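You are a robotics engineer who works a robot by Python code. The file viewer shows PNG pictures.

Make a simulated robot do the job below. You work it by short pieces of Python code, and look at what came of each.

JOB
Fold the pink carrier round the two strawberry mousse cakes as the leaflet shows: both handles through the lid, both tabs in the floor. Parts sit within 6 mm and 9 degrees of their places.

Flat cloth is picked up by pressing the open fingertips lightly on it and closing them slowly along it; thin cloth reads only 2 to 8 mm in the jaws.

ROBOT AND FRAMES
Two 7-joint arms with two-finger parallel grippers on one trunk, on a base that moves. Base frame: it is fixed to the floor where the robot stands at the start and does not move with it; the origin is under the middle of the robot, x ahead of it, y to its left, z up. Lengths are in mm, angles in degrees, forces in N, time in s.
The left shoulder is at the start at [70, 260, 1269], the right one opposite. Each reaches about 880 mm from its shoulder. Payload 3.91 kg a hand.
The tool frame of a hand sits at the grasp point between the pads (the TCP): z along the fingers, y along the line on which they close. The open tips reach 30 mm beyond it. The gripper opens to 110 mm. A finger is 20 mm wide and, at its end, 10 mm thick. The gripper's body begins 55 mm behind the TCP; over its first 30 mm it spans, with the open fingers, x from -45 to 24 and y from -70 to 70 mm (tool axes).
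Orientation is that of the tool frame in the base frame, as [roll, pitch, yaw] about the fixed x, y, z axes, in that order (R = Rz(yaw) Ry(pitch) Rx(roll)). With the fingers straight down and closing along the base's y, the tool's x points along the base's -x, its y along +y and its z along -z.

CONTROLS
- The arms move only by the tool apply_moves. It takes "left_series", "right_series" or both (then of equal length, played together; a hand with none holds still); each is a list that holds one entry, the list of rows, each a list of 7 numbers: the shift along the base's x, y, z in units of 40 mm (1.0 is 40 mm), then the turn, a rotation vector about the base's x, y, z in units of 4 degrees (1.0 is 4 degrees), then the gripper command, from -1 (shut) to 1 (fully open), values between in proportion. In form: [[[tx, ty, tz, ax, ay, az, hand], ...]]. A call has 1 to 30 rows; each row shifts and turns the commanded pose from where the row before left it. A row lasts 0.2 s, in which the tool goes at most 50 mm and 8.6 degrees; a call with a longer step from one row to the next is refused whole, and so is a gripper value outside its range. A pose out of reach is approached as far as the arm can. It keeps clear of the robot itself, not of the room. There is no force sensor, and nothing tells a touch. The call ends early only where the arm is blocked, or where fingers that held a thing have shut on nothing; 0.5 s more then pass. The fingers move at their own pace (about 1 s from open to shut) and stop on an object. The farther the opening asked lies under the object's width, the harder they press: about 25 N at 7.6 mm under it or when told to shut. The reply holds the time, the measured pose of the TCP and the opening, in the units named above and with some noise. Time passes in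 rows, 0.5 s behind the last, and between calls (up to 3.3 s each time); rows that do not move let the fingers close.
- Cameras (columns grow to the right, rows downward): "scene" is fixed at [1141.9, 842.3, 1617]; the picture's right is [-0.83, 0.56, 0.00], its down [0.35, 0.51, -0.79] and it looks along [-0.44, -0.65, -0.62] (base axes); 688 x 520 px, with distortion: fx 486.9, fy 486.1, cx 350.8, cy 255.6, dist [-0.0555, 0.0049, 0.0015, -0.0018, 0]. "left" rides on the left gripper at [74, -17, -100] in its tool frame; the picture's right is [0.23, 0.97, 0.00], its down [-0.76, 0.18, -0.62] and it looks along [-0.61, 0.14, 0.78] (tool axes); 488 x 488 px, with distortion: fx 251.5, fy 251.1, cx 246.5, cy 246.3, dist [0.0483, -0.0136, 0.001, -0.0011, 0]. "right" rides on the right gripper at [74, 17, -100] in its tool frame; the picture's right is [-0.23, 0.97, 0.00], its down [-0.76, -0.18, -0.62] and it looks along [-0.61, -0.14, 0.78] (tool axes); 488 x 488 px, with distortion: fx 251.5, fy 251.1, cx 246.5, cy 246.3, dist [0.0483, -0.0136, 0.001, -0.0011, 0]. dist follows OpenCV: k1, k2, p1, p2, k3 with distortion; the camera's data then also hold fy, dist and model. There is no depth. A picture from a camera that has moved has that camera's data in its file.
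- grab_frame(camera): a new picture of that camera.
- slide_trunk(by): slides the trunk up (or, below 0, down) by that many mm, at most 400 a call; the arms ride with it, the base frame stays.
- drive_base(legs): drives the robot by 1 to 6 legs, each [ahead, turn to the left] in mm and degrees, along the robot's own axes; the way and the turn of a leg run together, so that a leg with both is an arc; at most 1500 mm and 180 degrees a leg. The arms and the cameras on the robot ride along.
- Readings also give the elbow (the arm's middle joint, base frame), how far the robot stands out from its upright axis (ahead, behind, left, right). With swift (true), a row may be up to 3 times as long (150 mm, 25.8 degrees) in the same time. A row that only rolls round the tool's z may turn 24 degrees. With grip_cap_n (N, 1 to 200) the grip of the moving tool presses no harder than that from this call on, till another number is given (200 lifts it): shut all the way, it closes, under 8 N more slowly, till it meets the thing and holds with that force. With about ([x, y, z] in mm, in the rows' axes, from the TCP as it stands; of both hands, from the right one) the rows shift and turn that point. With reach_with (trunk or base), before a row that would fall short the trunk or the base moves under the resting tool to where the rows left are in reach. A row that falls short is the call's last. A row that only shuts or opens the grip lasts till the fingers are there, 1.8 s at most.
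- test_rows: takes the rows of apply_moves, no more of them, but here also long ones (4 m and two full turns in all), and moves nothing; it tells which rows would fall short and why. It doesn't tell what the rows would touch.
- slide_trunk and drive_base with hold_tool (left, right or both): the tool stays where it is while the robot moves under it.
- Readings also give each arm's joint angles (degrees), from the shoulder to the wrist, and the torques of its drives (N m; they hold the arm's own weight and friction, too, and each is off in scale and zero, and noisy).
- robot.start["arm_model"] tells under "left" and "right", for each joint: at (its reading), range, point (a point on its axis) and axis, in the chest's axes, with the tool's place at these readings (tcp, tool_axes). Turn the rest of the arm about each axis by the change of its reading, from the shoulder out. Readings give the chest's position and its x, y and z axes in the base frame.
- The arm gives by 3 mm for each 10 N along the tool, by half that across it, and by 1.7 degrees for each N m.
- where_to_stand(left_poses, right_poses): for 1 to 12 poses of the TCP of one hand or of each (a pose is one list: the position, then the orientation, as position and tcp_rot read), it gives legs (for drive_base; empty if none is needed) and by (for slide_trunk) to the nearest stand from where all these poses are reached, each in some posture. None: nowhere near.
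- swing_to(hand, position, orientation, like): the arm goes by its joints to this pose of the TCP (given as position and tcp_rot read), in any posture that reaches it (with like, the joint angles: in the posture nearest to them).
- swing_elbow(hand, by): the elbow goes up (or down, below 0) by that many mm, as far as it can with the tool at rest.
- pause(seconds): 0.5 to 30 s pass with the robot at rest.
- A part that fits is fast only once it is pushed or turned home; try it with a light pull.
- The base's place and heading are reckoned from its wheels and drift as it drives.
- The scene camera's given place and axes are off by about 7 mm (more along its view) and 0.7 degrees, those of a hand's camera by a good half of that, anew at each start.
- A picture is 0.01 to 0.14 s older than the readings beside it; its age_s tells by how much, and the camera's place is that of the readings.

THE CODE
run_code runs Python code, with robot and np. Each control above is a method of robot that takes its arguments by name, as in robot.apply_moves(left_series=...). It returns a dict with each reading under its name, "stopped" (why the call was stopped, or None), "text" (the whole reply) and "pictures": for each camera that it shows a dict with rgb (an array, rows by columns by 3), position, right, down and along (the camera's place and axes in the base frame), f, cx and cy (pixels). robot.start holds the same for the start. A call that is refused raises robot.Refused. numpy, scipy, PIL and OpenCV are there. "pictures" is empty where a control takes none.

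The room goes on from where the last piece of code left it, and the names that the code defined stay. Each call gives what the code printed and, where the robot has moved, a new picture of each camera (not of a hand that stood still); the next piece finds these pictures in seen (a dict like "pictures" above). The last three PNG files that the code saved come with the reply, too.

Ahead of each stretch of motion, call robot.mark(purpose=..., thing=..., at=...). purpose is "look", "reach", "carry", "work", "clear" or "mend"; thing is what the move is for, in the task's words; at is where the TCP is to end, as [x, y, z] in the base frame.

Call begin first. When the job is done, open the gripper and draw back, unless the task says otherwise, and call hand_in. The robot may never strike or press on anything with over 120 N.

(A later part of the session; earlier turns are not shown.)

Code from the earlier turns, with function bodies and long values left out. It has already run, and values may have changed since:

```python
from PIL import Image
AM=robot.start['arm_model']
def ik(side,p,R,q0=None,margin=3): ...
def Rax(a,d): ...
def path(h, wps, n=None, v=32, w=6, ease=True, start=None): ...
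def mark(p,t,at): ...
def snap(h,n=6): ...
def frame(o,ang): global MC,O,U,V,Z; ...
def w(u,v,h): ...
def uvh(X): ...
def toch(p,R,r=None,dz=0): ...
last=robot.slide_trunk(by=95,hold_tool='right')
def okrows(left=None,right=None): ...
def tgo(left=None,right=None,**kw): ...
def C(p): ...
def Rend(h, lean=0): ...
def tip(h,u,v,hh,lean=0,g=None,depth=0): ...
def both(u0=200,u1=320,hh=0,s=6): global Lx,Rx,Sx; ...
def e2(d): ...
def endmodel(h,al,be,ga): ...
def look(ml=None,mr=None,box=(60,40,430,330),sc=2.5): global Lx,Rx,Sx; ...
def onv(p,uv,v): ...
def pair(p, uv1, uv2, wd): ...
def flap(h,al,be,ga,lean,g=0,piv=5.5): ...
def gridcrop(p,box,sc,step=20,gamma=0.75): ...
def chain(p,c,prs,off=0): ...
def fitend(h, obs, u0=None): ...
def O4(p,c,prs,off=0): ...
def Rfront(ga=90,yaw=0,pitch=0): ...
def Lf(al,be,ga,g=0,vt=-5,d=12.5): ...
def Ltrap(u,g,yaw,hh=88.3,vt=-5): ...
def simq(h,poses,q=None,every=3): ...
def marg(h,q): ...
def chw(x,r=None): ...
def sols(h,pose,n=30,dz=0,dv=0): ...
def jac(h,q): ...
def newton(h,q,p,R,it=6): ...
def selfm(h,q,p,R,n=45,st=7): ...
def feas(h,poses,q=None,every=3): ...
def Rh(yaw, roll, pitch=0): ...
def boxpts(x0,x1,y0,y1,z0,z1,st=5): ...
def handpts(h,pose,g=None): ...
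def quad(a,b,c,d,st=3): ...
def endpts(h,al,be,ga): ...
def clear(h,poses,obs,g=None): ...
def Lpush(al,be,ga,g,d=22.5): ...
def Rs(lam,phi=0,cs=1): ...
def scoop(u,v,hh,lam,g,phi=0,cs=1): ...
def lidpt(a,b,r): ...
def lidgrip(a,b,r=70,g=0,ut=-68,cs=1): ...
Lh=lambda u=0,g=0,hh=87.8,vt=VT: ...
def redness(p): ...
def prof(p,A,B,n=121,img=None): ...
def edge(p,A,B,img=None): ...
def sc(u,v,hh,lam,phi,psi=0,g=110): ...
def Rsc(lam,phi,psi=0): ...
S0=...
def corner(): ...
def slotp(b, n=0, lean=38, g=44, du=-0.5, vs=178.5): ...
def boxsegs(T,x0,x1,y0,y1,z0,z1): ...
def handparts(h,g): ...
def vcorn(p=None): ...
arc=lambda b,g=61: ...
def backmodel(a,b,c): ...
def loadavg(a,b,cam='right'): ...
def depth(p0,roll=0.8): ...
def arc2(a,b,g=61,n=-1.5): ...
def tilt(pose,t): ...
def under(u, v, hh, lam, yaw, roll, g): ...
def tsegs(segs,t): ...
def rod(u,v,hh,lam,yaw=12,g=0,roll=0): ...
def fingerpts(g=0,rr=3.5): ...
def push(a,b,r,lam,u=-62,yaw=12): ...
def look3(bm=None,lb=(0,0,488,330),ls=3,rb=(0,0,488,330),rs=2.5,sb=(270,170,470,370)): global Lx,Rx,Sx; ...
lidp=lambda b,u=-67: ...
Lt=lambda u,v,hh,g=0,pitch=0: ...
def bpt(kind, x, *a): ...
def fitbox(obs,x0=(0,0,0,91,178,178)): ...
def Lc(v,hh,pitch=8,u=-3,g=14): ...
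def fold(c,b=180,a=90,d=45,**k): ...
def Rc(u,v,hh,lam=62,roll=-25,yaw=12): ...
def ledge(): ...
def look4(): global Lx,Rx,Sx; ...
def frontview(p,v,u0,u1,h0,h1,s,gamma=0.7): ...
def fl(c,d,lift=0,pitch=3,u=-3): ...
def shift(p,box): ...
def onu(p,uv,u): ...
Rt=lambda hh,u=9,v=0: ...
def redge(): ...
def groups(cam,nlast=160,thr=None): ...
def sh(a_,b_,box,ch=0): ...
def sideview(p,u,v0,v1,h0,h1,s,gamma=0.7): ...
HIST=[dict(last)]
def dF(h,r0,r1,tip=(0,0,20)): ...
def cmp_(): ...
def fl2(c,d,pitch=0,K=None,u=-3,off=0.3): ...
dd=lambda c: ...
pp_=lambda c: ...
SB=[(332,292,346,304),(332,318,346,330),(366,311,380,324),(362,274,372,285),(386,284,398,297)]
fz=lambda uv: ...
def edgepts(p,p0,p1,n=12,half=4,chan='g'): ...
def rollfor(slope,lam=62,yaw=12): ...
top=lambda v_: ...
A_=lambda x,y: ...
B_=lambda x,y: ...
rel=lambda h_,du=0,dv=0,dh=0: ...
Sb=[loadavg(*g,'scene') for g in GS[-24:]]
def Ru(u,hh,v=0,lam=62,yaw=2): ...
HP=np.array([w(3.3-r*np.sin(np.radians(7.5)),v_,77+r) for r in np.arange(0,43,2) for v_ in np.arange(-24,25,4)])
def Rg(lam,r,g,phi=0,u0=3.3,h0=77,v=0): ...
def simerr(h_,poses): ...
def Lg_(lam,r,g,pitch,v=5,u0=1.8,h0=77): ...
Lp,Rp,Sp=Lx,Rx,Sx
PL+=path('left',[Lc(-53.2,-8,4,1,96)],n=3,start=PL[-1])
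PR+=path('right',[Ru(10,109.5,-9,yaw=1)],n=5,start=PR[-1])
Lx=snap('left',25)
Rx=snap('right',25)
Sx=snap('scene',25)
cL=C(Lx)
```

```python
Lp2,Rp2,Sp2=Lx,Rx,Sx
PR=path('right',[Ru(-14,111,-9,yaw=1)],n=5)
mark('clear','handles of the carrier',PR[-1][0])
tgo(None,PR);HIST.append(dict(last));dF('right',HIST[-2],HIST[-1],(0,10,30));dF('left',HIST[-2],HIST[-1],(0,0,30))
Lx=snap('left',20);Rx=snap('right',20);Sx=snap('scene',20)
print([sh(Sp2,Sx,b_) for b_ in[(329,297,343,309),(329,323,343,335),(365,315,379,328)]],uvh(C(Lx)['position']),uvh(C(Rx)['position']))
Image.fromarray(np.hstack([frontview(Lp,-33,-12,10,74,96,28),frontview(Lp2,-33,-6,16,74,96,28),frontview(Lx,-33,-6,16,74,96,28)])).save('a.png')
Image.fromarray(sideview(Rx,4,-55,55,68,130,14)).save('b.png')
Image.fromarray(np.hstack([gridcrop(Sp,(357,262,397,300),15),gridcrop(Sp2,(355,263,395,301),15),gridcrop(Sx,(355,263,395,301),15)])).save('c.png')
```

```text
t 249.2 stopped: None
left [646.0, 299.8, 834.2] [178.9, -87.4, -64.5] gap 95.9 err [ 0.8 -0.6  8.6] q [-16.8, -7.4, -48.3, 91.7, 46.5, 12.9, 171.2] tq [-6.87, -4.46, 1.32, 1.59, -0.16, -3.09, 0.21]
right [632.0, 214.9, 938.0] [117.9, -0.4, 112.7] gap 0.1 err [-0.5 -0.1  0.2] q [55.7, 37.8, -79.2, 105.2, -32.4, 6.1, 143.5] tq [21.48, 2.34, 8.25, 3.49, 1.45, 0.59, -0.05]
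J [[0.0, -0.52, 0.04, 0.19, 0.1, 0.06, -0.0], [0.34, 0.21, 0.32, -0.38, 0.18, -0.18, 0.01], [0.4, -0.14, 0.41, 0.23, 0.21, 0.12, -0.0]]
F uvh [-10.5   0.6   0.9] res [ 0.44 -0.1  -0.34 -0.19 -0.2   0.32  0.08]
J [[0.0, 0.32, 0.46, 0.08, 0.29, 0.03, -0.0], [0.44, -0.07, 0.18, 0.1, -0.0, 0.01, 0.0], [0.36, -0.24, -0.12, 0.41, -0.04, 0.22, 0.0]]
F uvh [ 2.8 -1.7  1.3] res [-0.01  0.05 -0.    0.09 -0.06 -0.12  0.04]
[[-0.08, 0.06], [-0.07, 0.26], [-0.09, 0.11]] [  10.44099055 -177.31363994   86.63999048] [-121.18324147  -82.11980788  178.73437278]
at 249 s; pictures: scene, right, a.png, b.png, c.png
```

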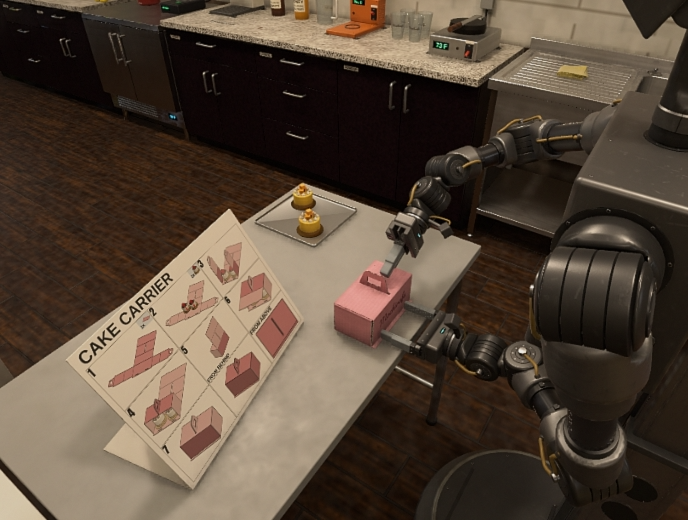

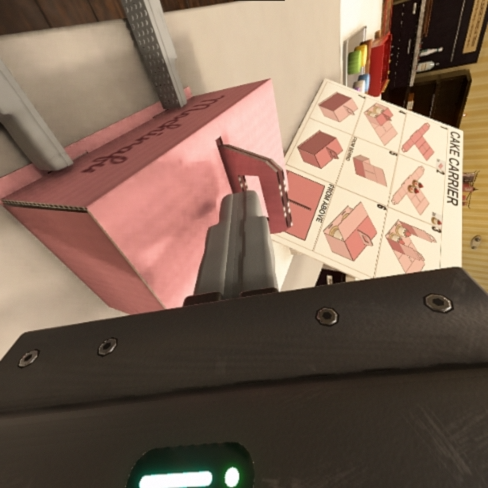

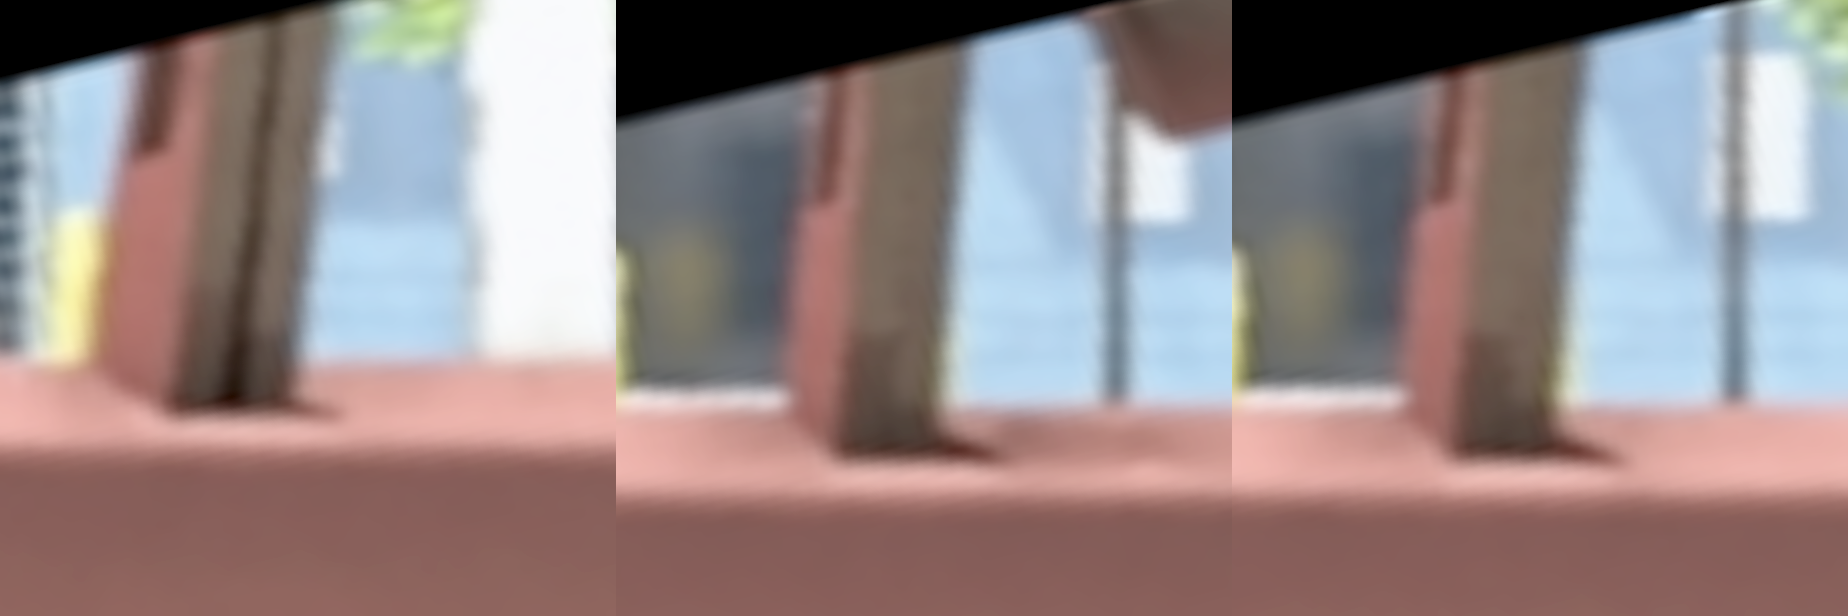

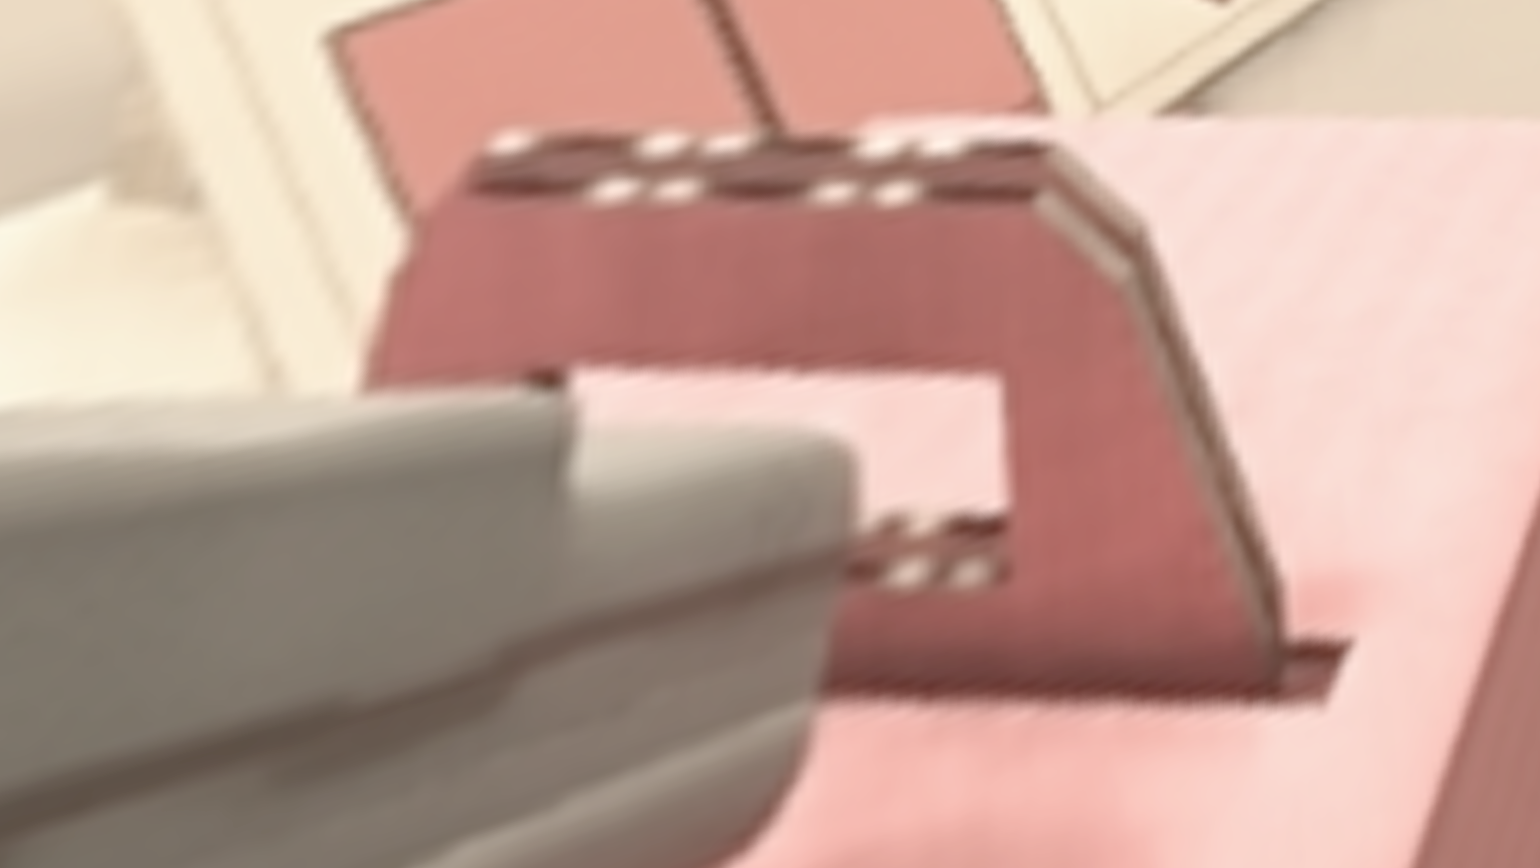

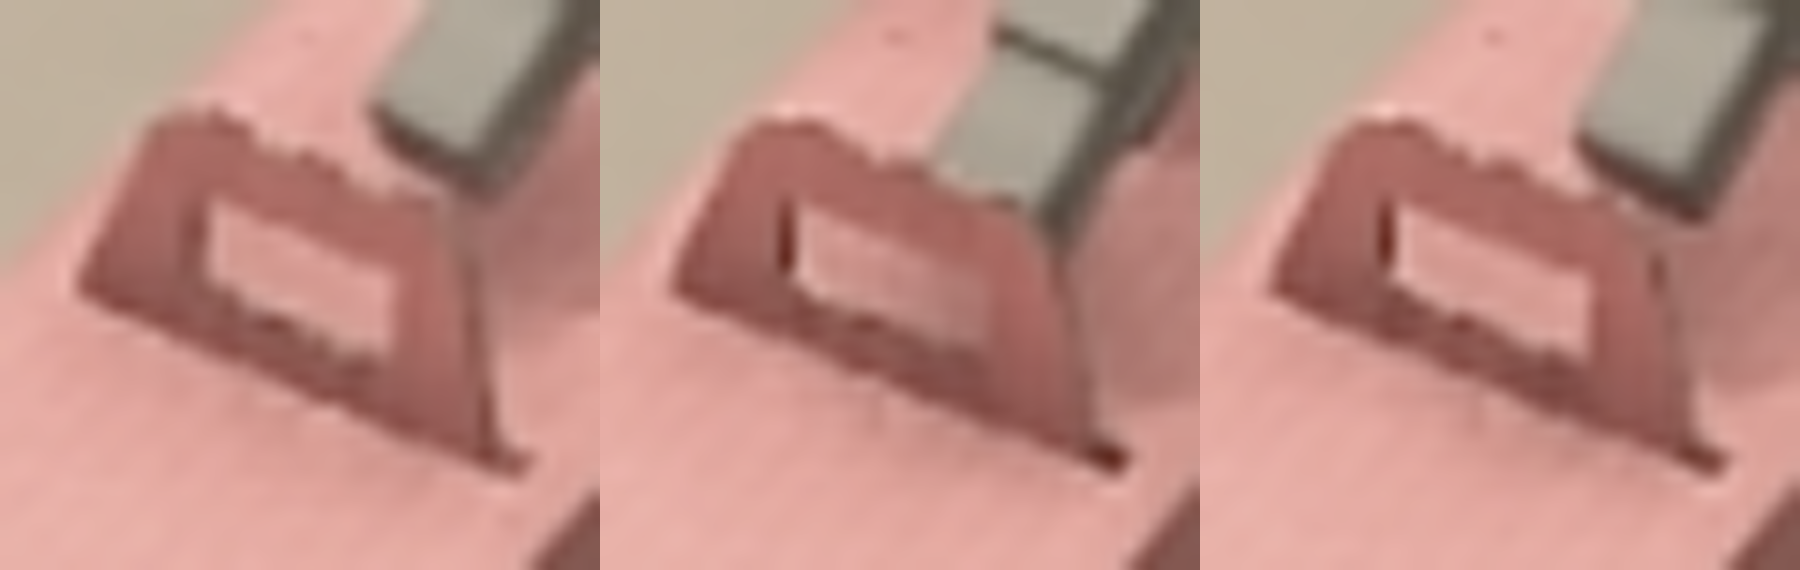

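```python
Lp,Rp,Sp=Lx,Rx,Sx
PL=path('left',[Lc(-53.2,4,4,1,96)],n=3)
PL+=path('left',[Lc(-66,14,4,1,100),Lc(-150,50,6,1,110)],n=6,start=PL[-1])
r1=rel('right',du=-35,dv=-8,dh=45);r1[2]=15;r2=rel('right',du=-105,dv=-35,dh=95);r2[2]=110
PR=path('right',[r1,r2],n=9)
BX=np.array([w(u_,v_,h_) for u_ in np.arange(-84,96,4) for v_ in np.arange(-52,51,4) for h_ in(20,40,60,79.5)])
clear('right',PR,{'box':BX,'handles':HP,'left':np.vstack(list(handpts('left',PL[-1],None).values()))})
mark('clear','carrier',PR[-1][0])
tgo(PL,PR);HIST.append(dict(last))
Lx=snap('left',16);Rx=snap('right',16);Sx=snap('scene',16)
print([sh(Sp,Sx,b_) for b_ in[(329,297,343,309),(329,323,343,335),(365,315,379,328),(357,276,368,288),(367,340,381,352)]])
Image.fromarray(gridcrop(Lx,(110,50,370,240),6)).save('a.png')
Image.fromarray(gridcrop(Sx,(320,250,440,355),12)).save('b.png')
Image.fromarray(gridcrop(Rx,(0,0,330,330),4)).save('c.png')
```

```text
box (np.float64(21.9), 0, 'f-')
handles (np.float64(17.2), 0, 'f+')
left (np.float64(123.0), 0, 'cam')
t 252.4 stopped: None
left [606.5, 388.2, 884.2] [-179.8, -83.8, -66.3] gap 110.0 err [ 0.3 -0.3 -0.4] q [-23.9, -1.0, -65.8, 108.5, 61.3, 9.4, 162.0] tq [-3.9, -7.2, -0.04, 7.84, -0.86, 0.8, 0.05]
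right [521.6, 204.6, 1032.1] [117.9, 0.0, 112.8] gap 110.3 err [-0.7  0.1 -0.7] q [61.6, 57.2, -73.8, 121.9, -36.4, 13.6, 152.0] tq [17.69, 4.87, 8.68, 1.87, 1.6, 0.4, -0.14]
[[0.03, -0.01], [0.01, 0.02], [-0.02, -0.02], [-0.02, -0.02], [0.1, 0.01]]
at 252 s; pictures: scene, right, left, a.png, b.png, c.png
```

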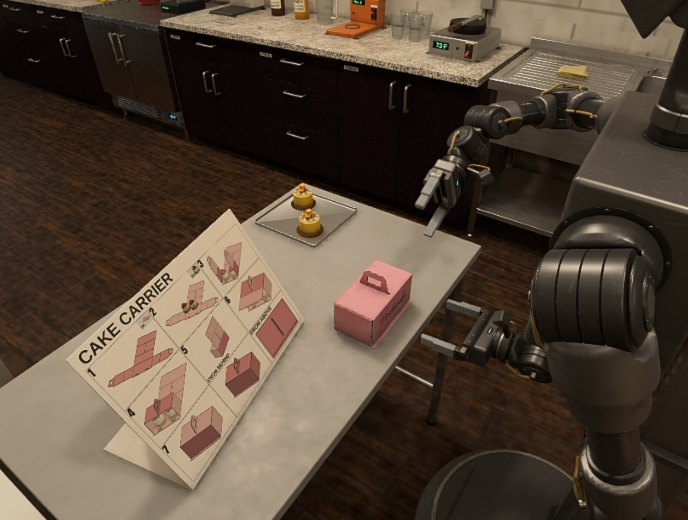

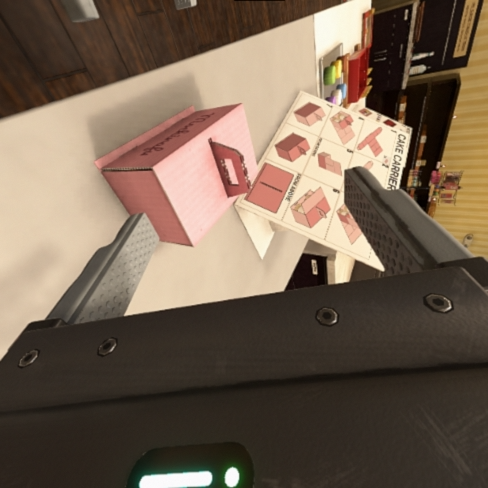

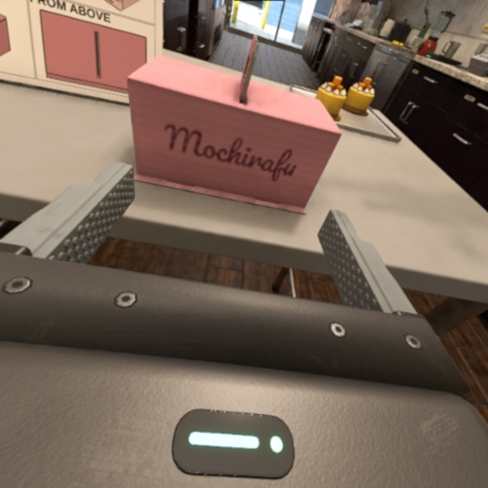

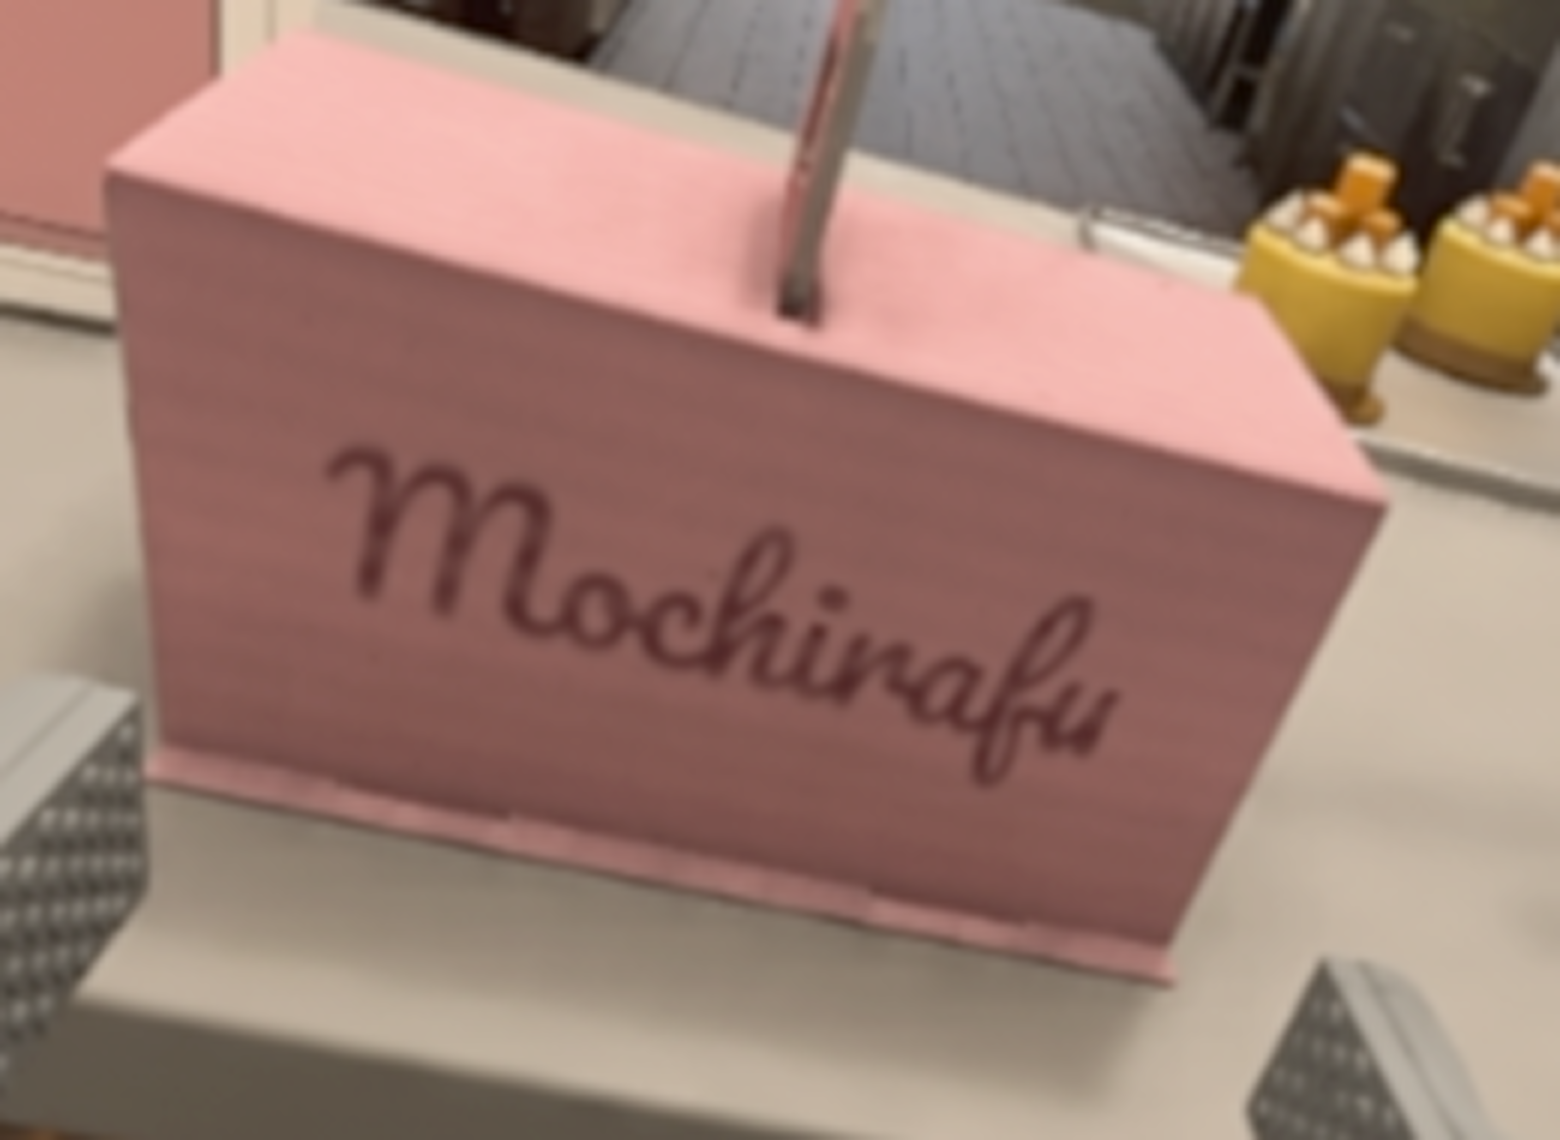

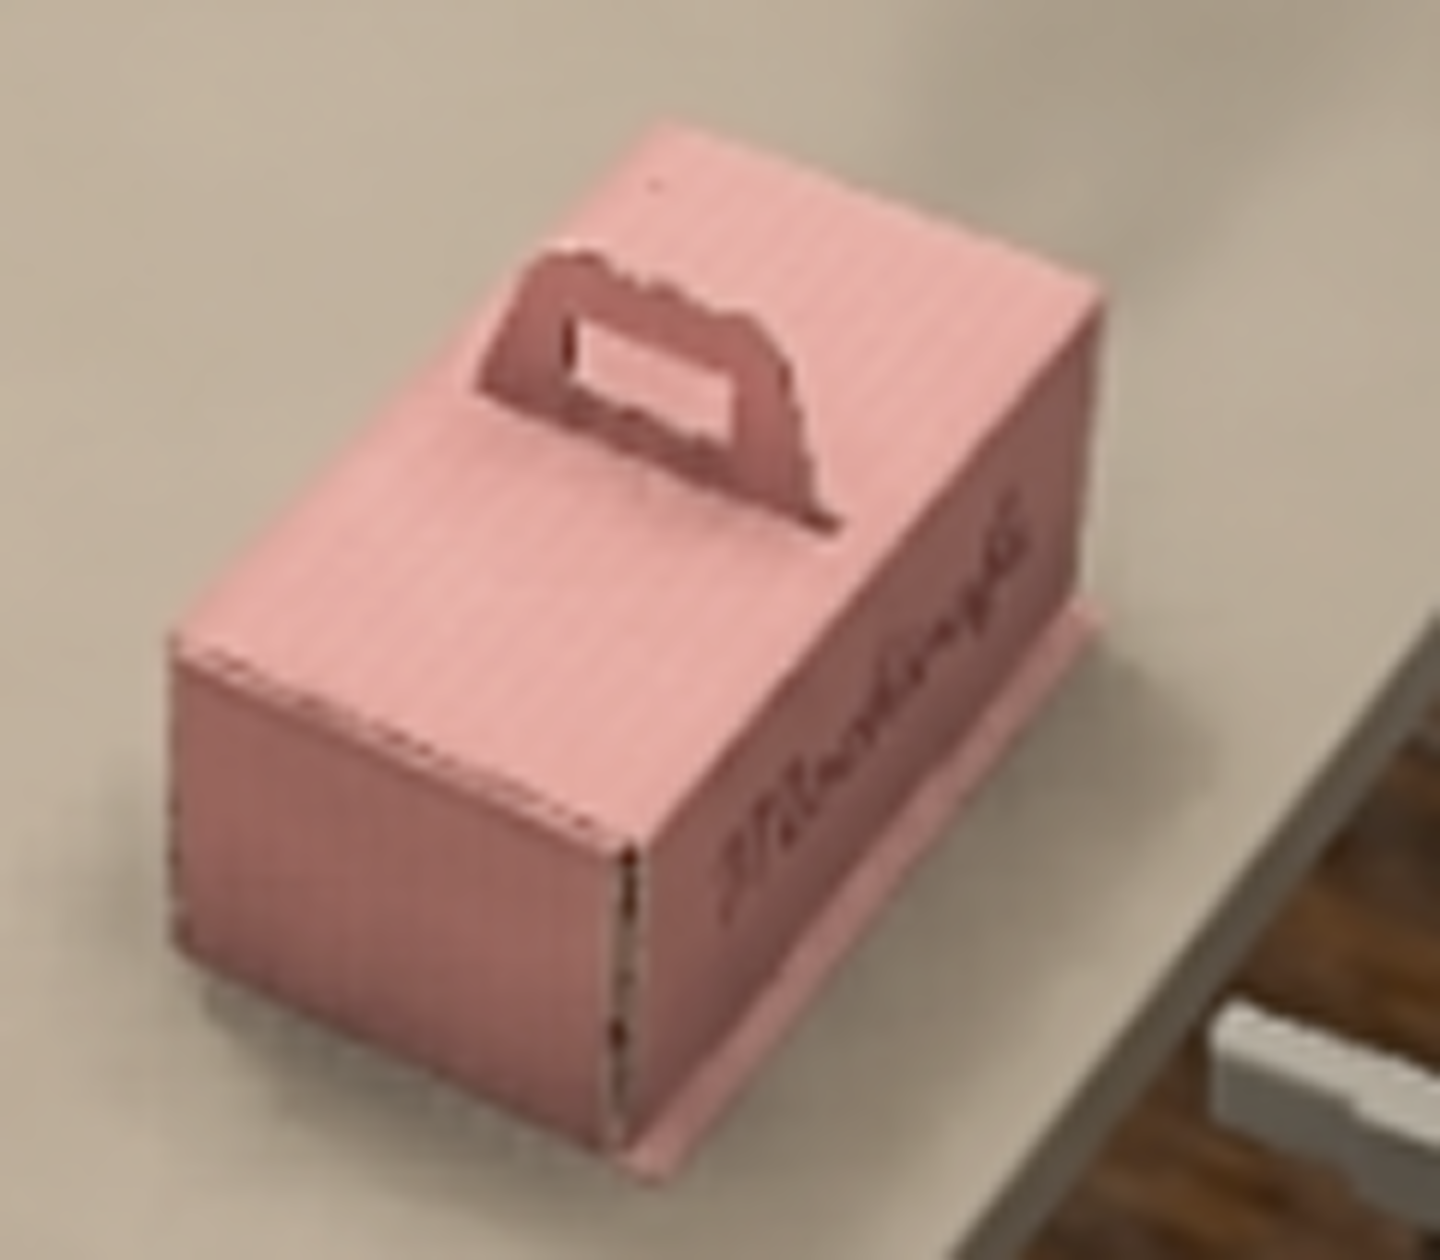

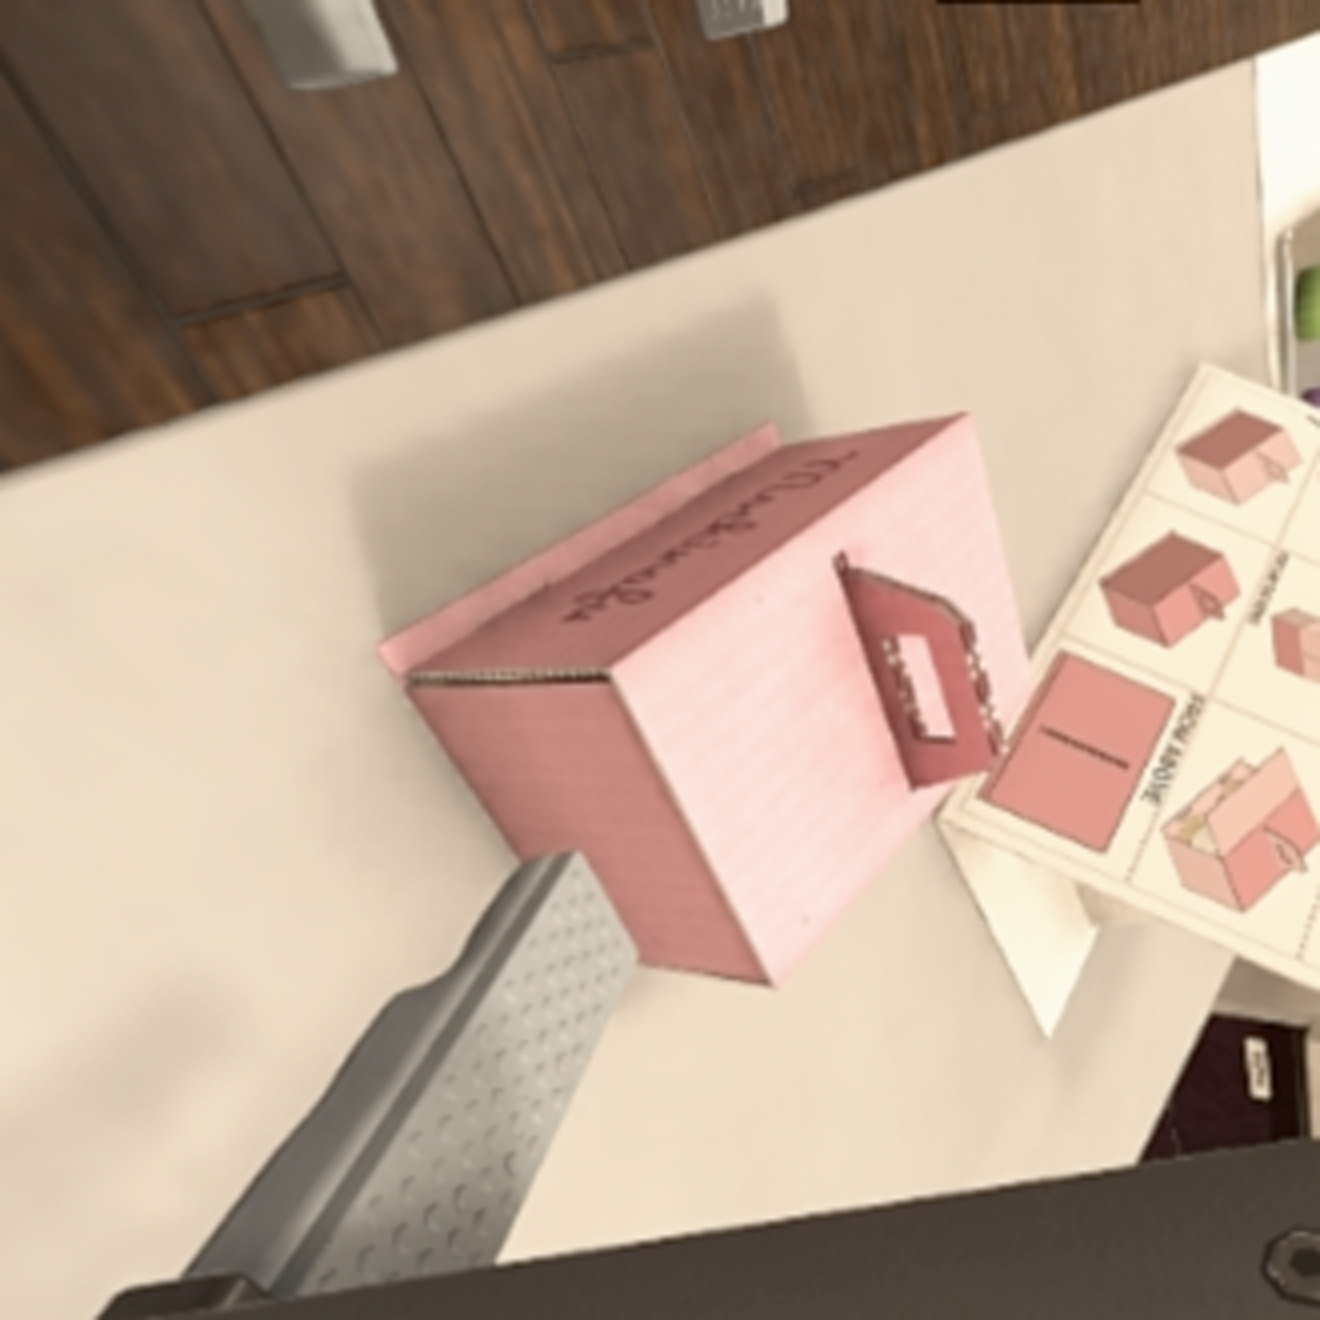

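```python
print(uvh(C(Lx)['position']))
Image.fromarray(frontview(Lx,-28,-20,30,70,125,22)).save('a.png')
Image.fromarray(frontview(Lx,-50,-92,100,-12,130,8)).save('b.png')
Image.fromarray(np.hstack([gridcrop(S0,(50,170,490,500),2),gridcrop(Sx,(50,170,490,500),2)])).save('c.png')
print('leaflet, mango, tray shifts px',[sh(S0,Sx,b_) for b_ in[(100,300,180,380),(294,186,322,234),(340,200,362,222)]])
```

```text
[  12.20274624 -269.63794918  145.61561538]
Traceback (most recent call last):
  File "code171", line 4, in <module>
    Image.fromarray(np.hstack([gridcrop(S0,(50,170,490,500),2),gridcrop(Sx,(50,170,490,500),2)])).save('c.png')
                               ~~~~~~~~^^^^^^^^^^^^^^^^^^^^^^^
  File "code66", line 3, in gridcrop
    im=cv2.resize(np.ascontiguousarray((255*(p['rgb'][y0:y1,x0:x1]/255.)**gamma).astype(np.uint8)),None,fx=sc,fy=sc,interpolation=cv2.INTER_CUBIC);return im
                                             ~^^^^^^^
TypeError: list indices must be integers or slices, not str
at 252 s; pictures: a.png, b.png
```

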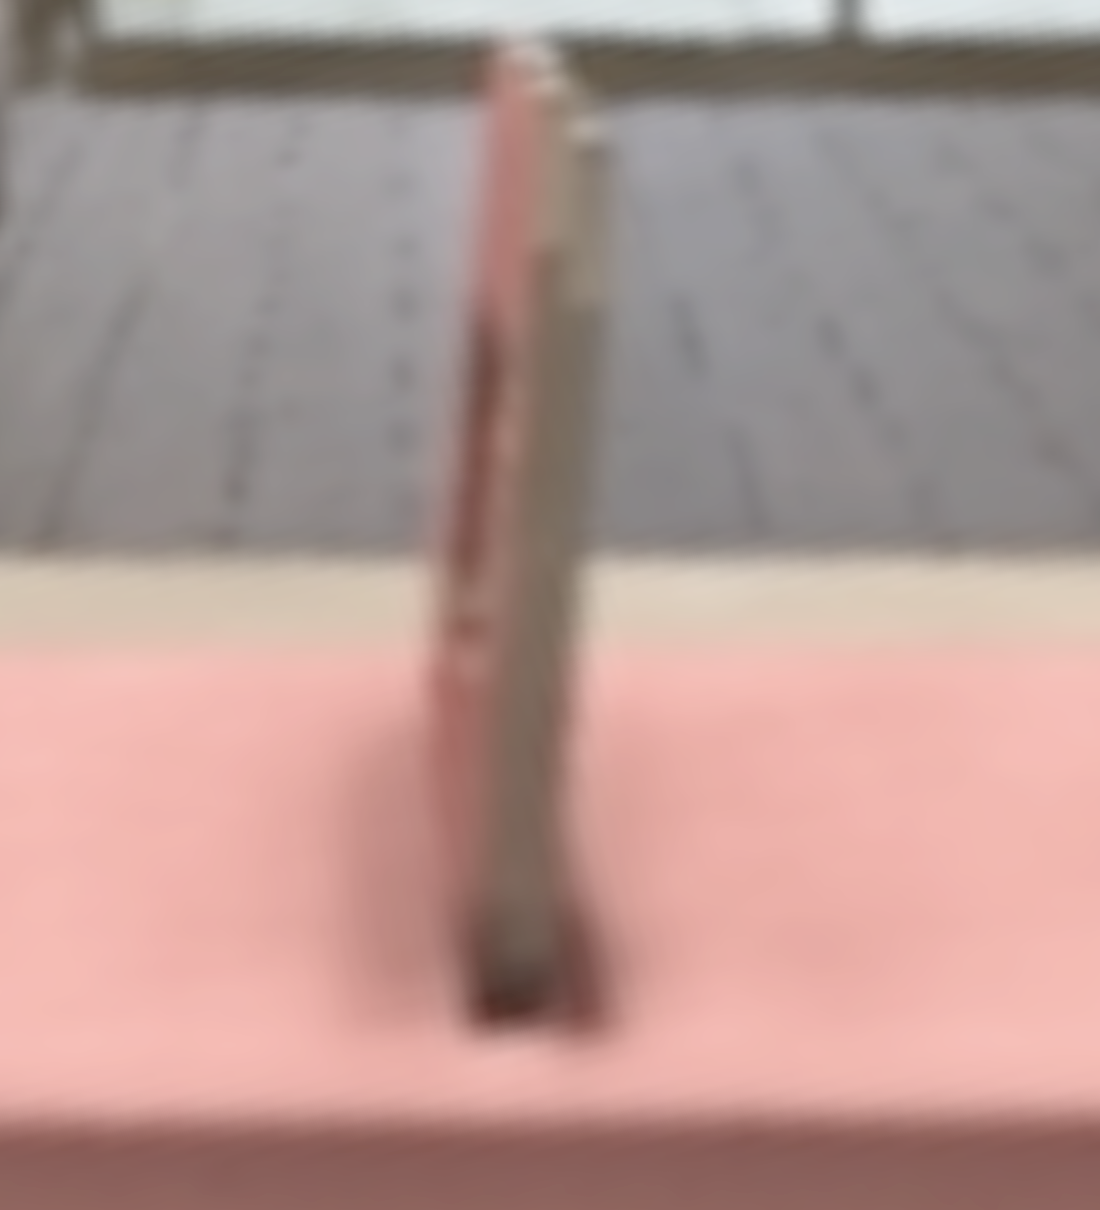

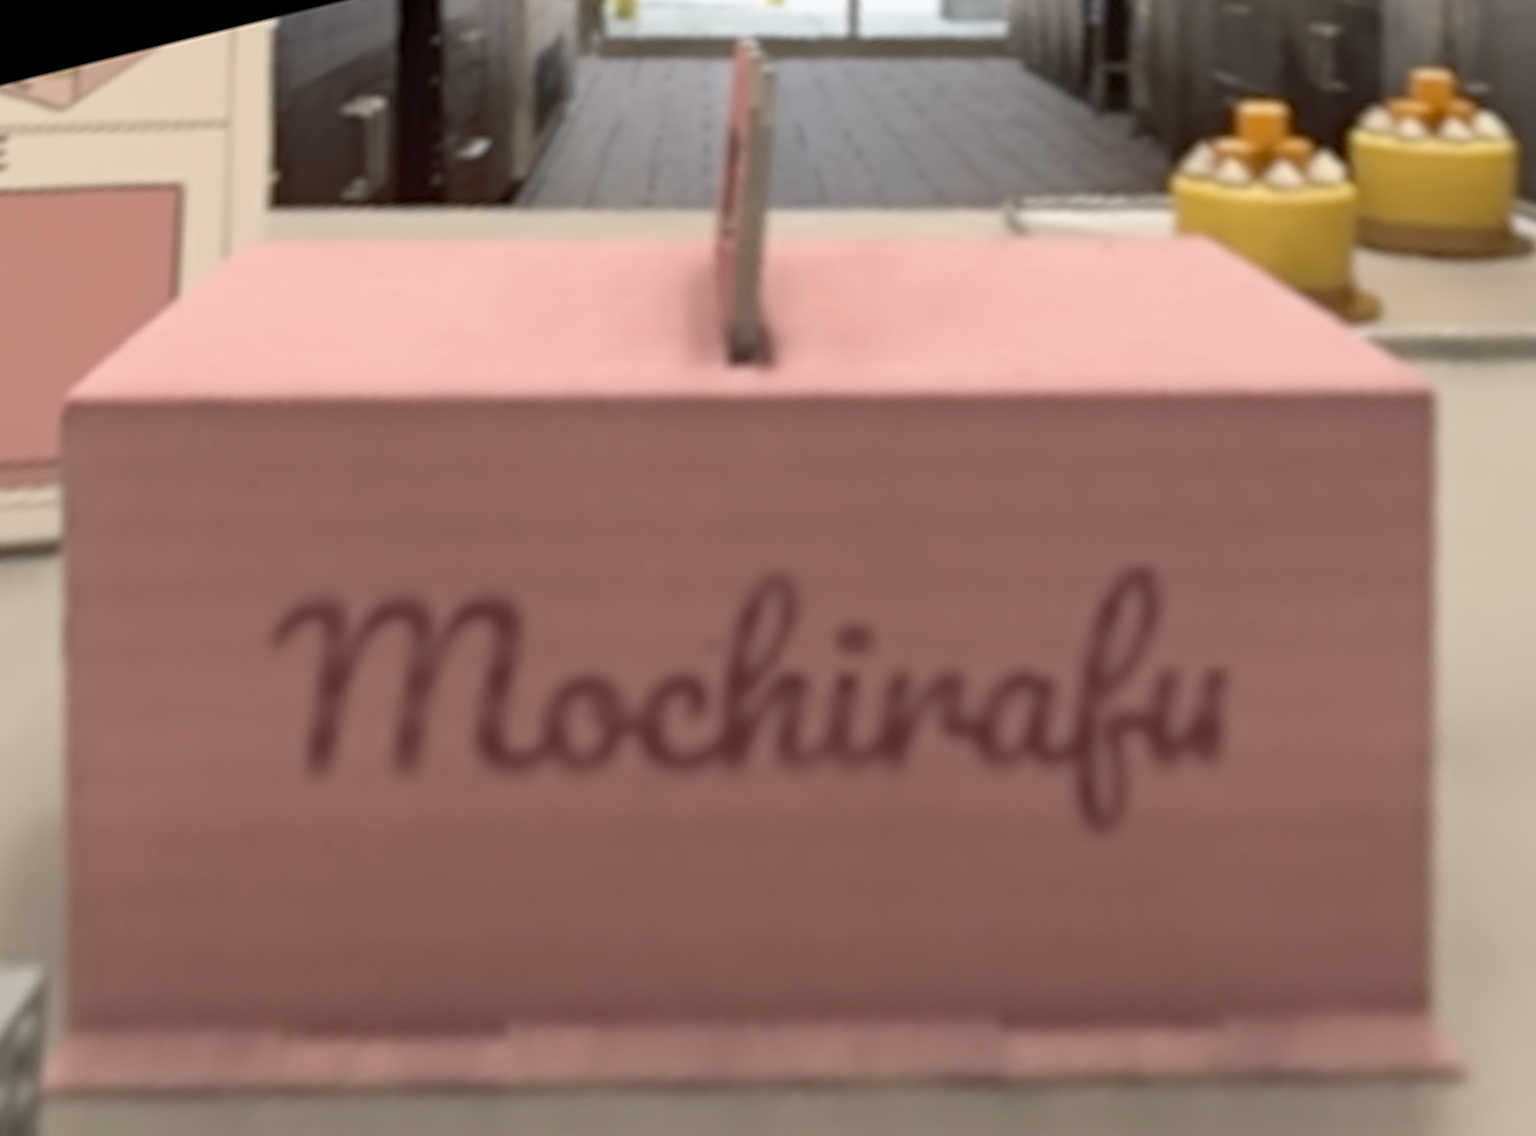

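```python
Sst=robot.start['pictures']['scene']
Image.fromarray(np.hstack([gridcrop(Sst,(50,170,490,500),2),gridcrop(Sx,(50,170,490,500),2)])).save('c.png')
print('leaflet, mango, tray shifts px',[sh(Sst,Sx,b_) for b_ in[(100,300,180,380),(298,218,322,238),(340,200,362,222)]])
Image.fromarray(np.hstack([gridcrop(Sst,(320,255,430,360),8),gridcrop(Sx,(320,255,430,360),8)])).save('a.png')
```

```text
leaflet, mango, tray shifts px [[-0.38, 0.2], [0.0, -0.05], [0.11, 0.16]]
at 252 s; pictures: c.png, a.png
```

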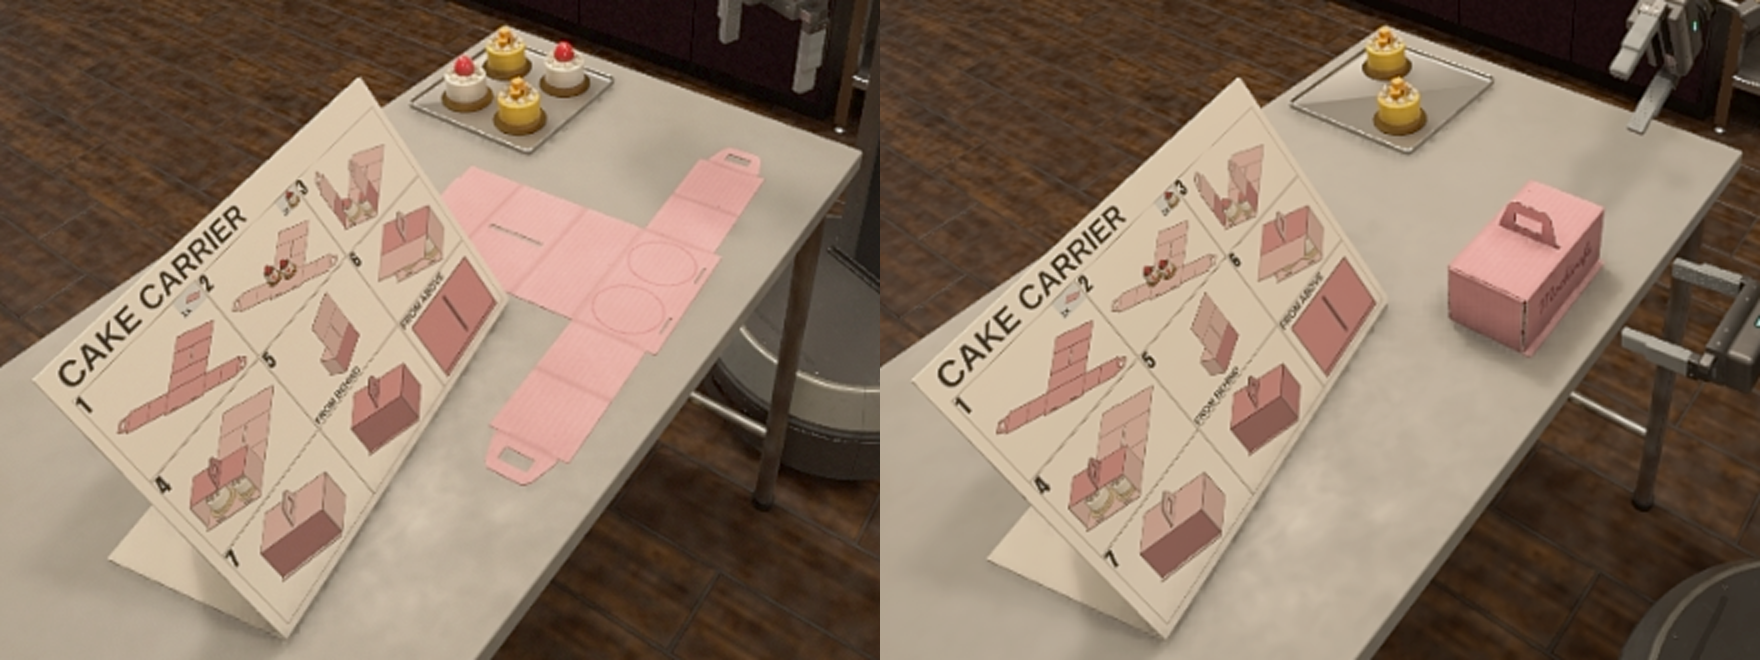

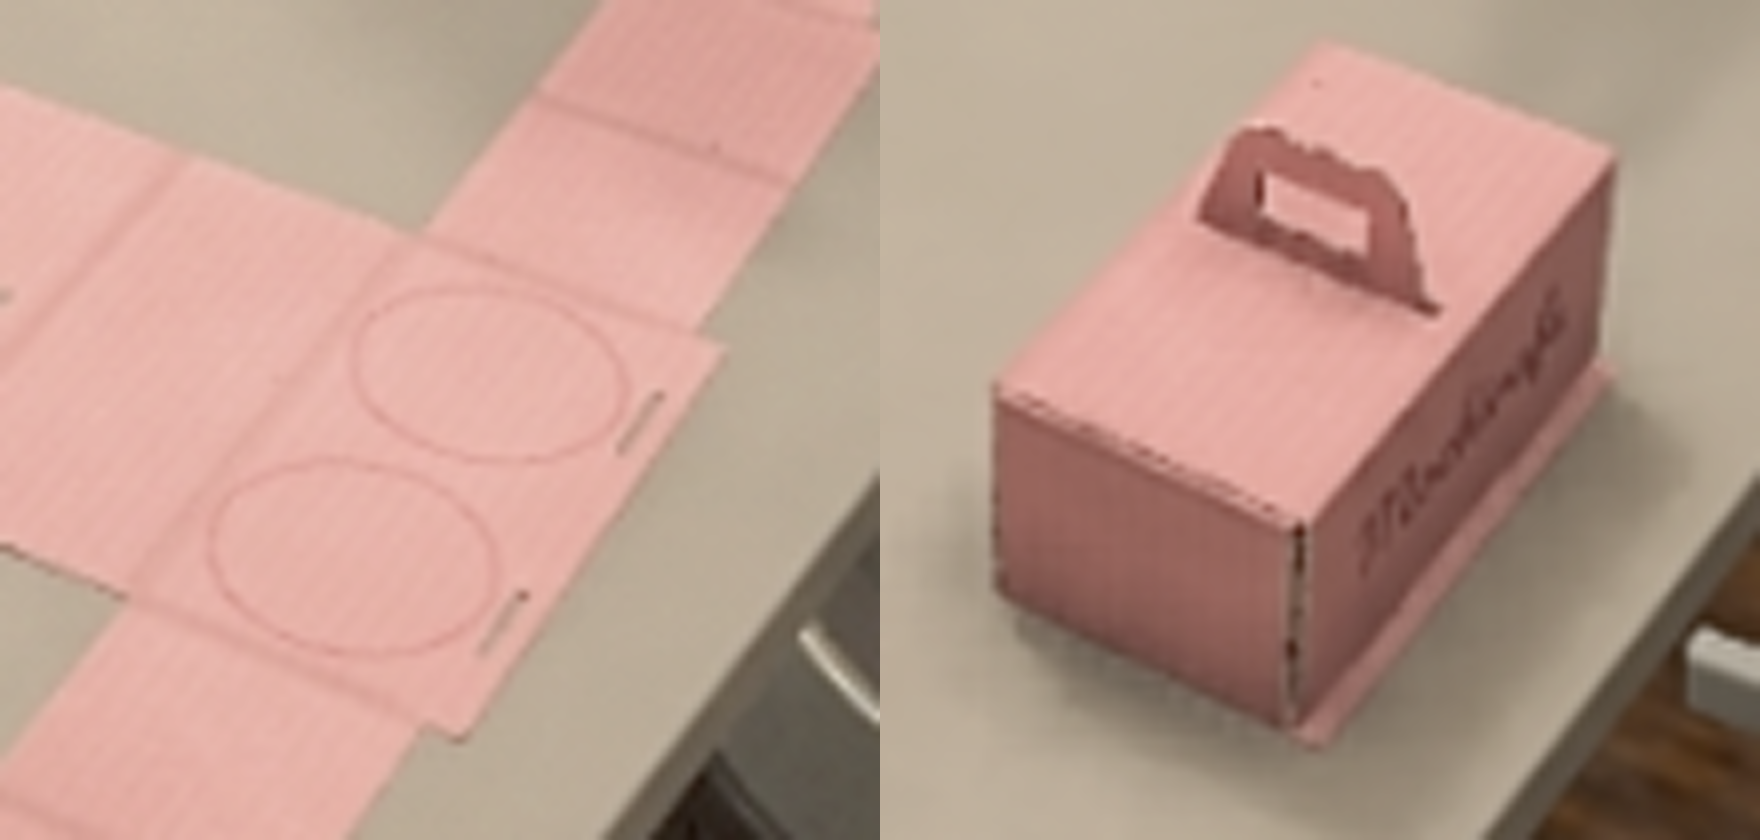

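Request:
hand_in()

```text
Handed in.
```

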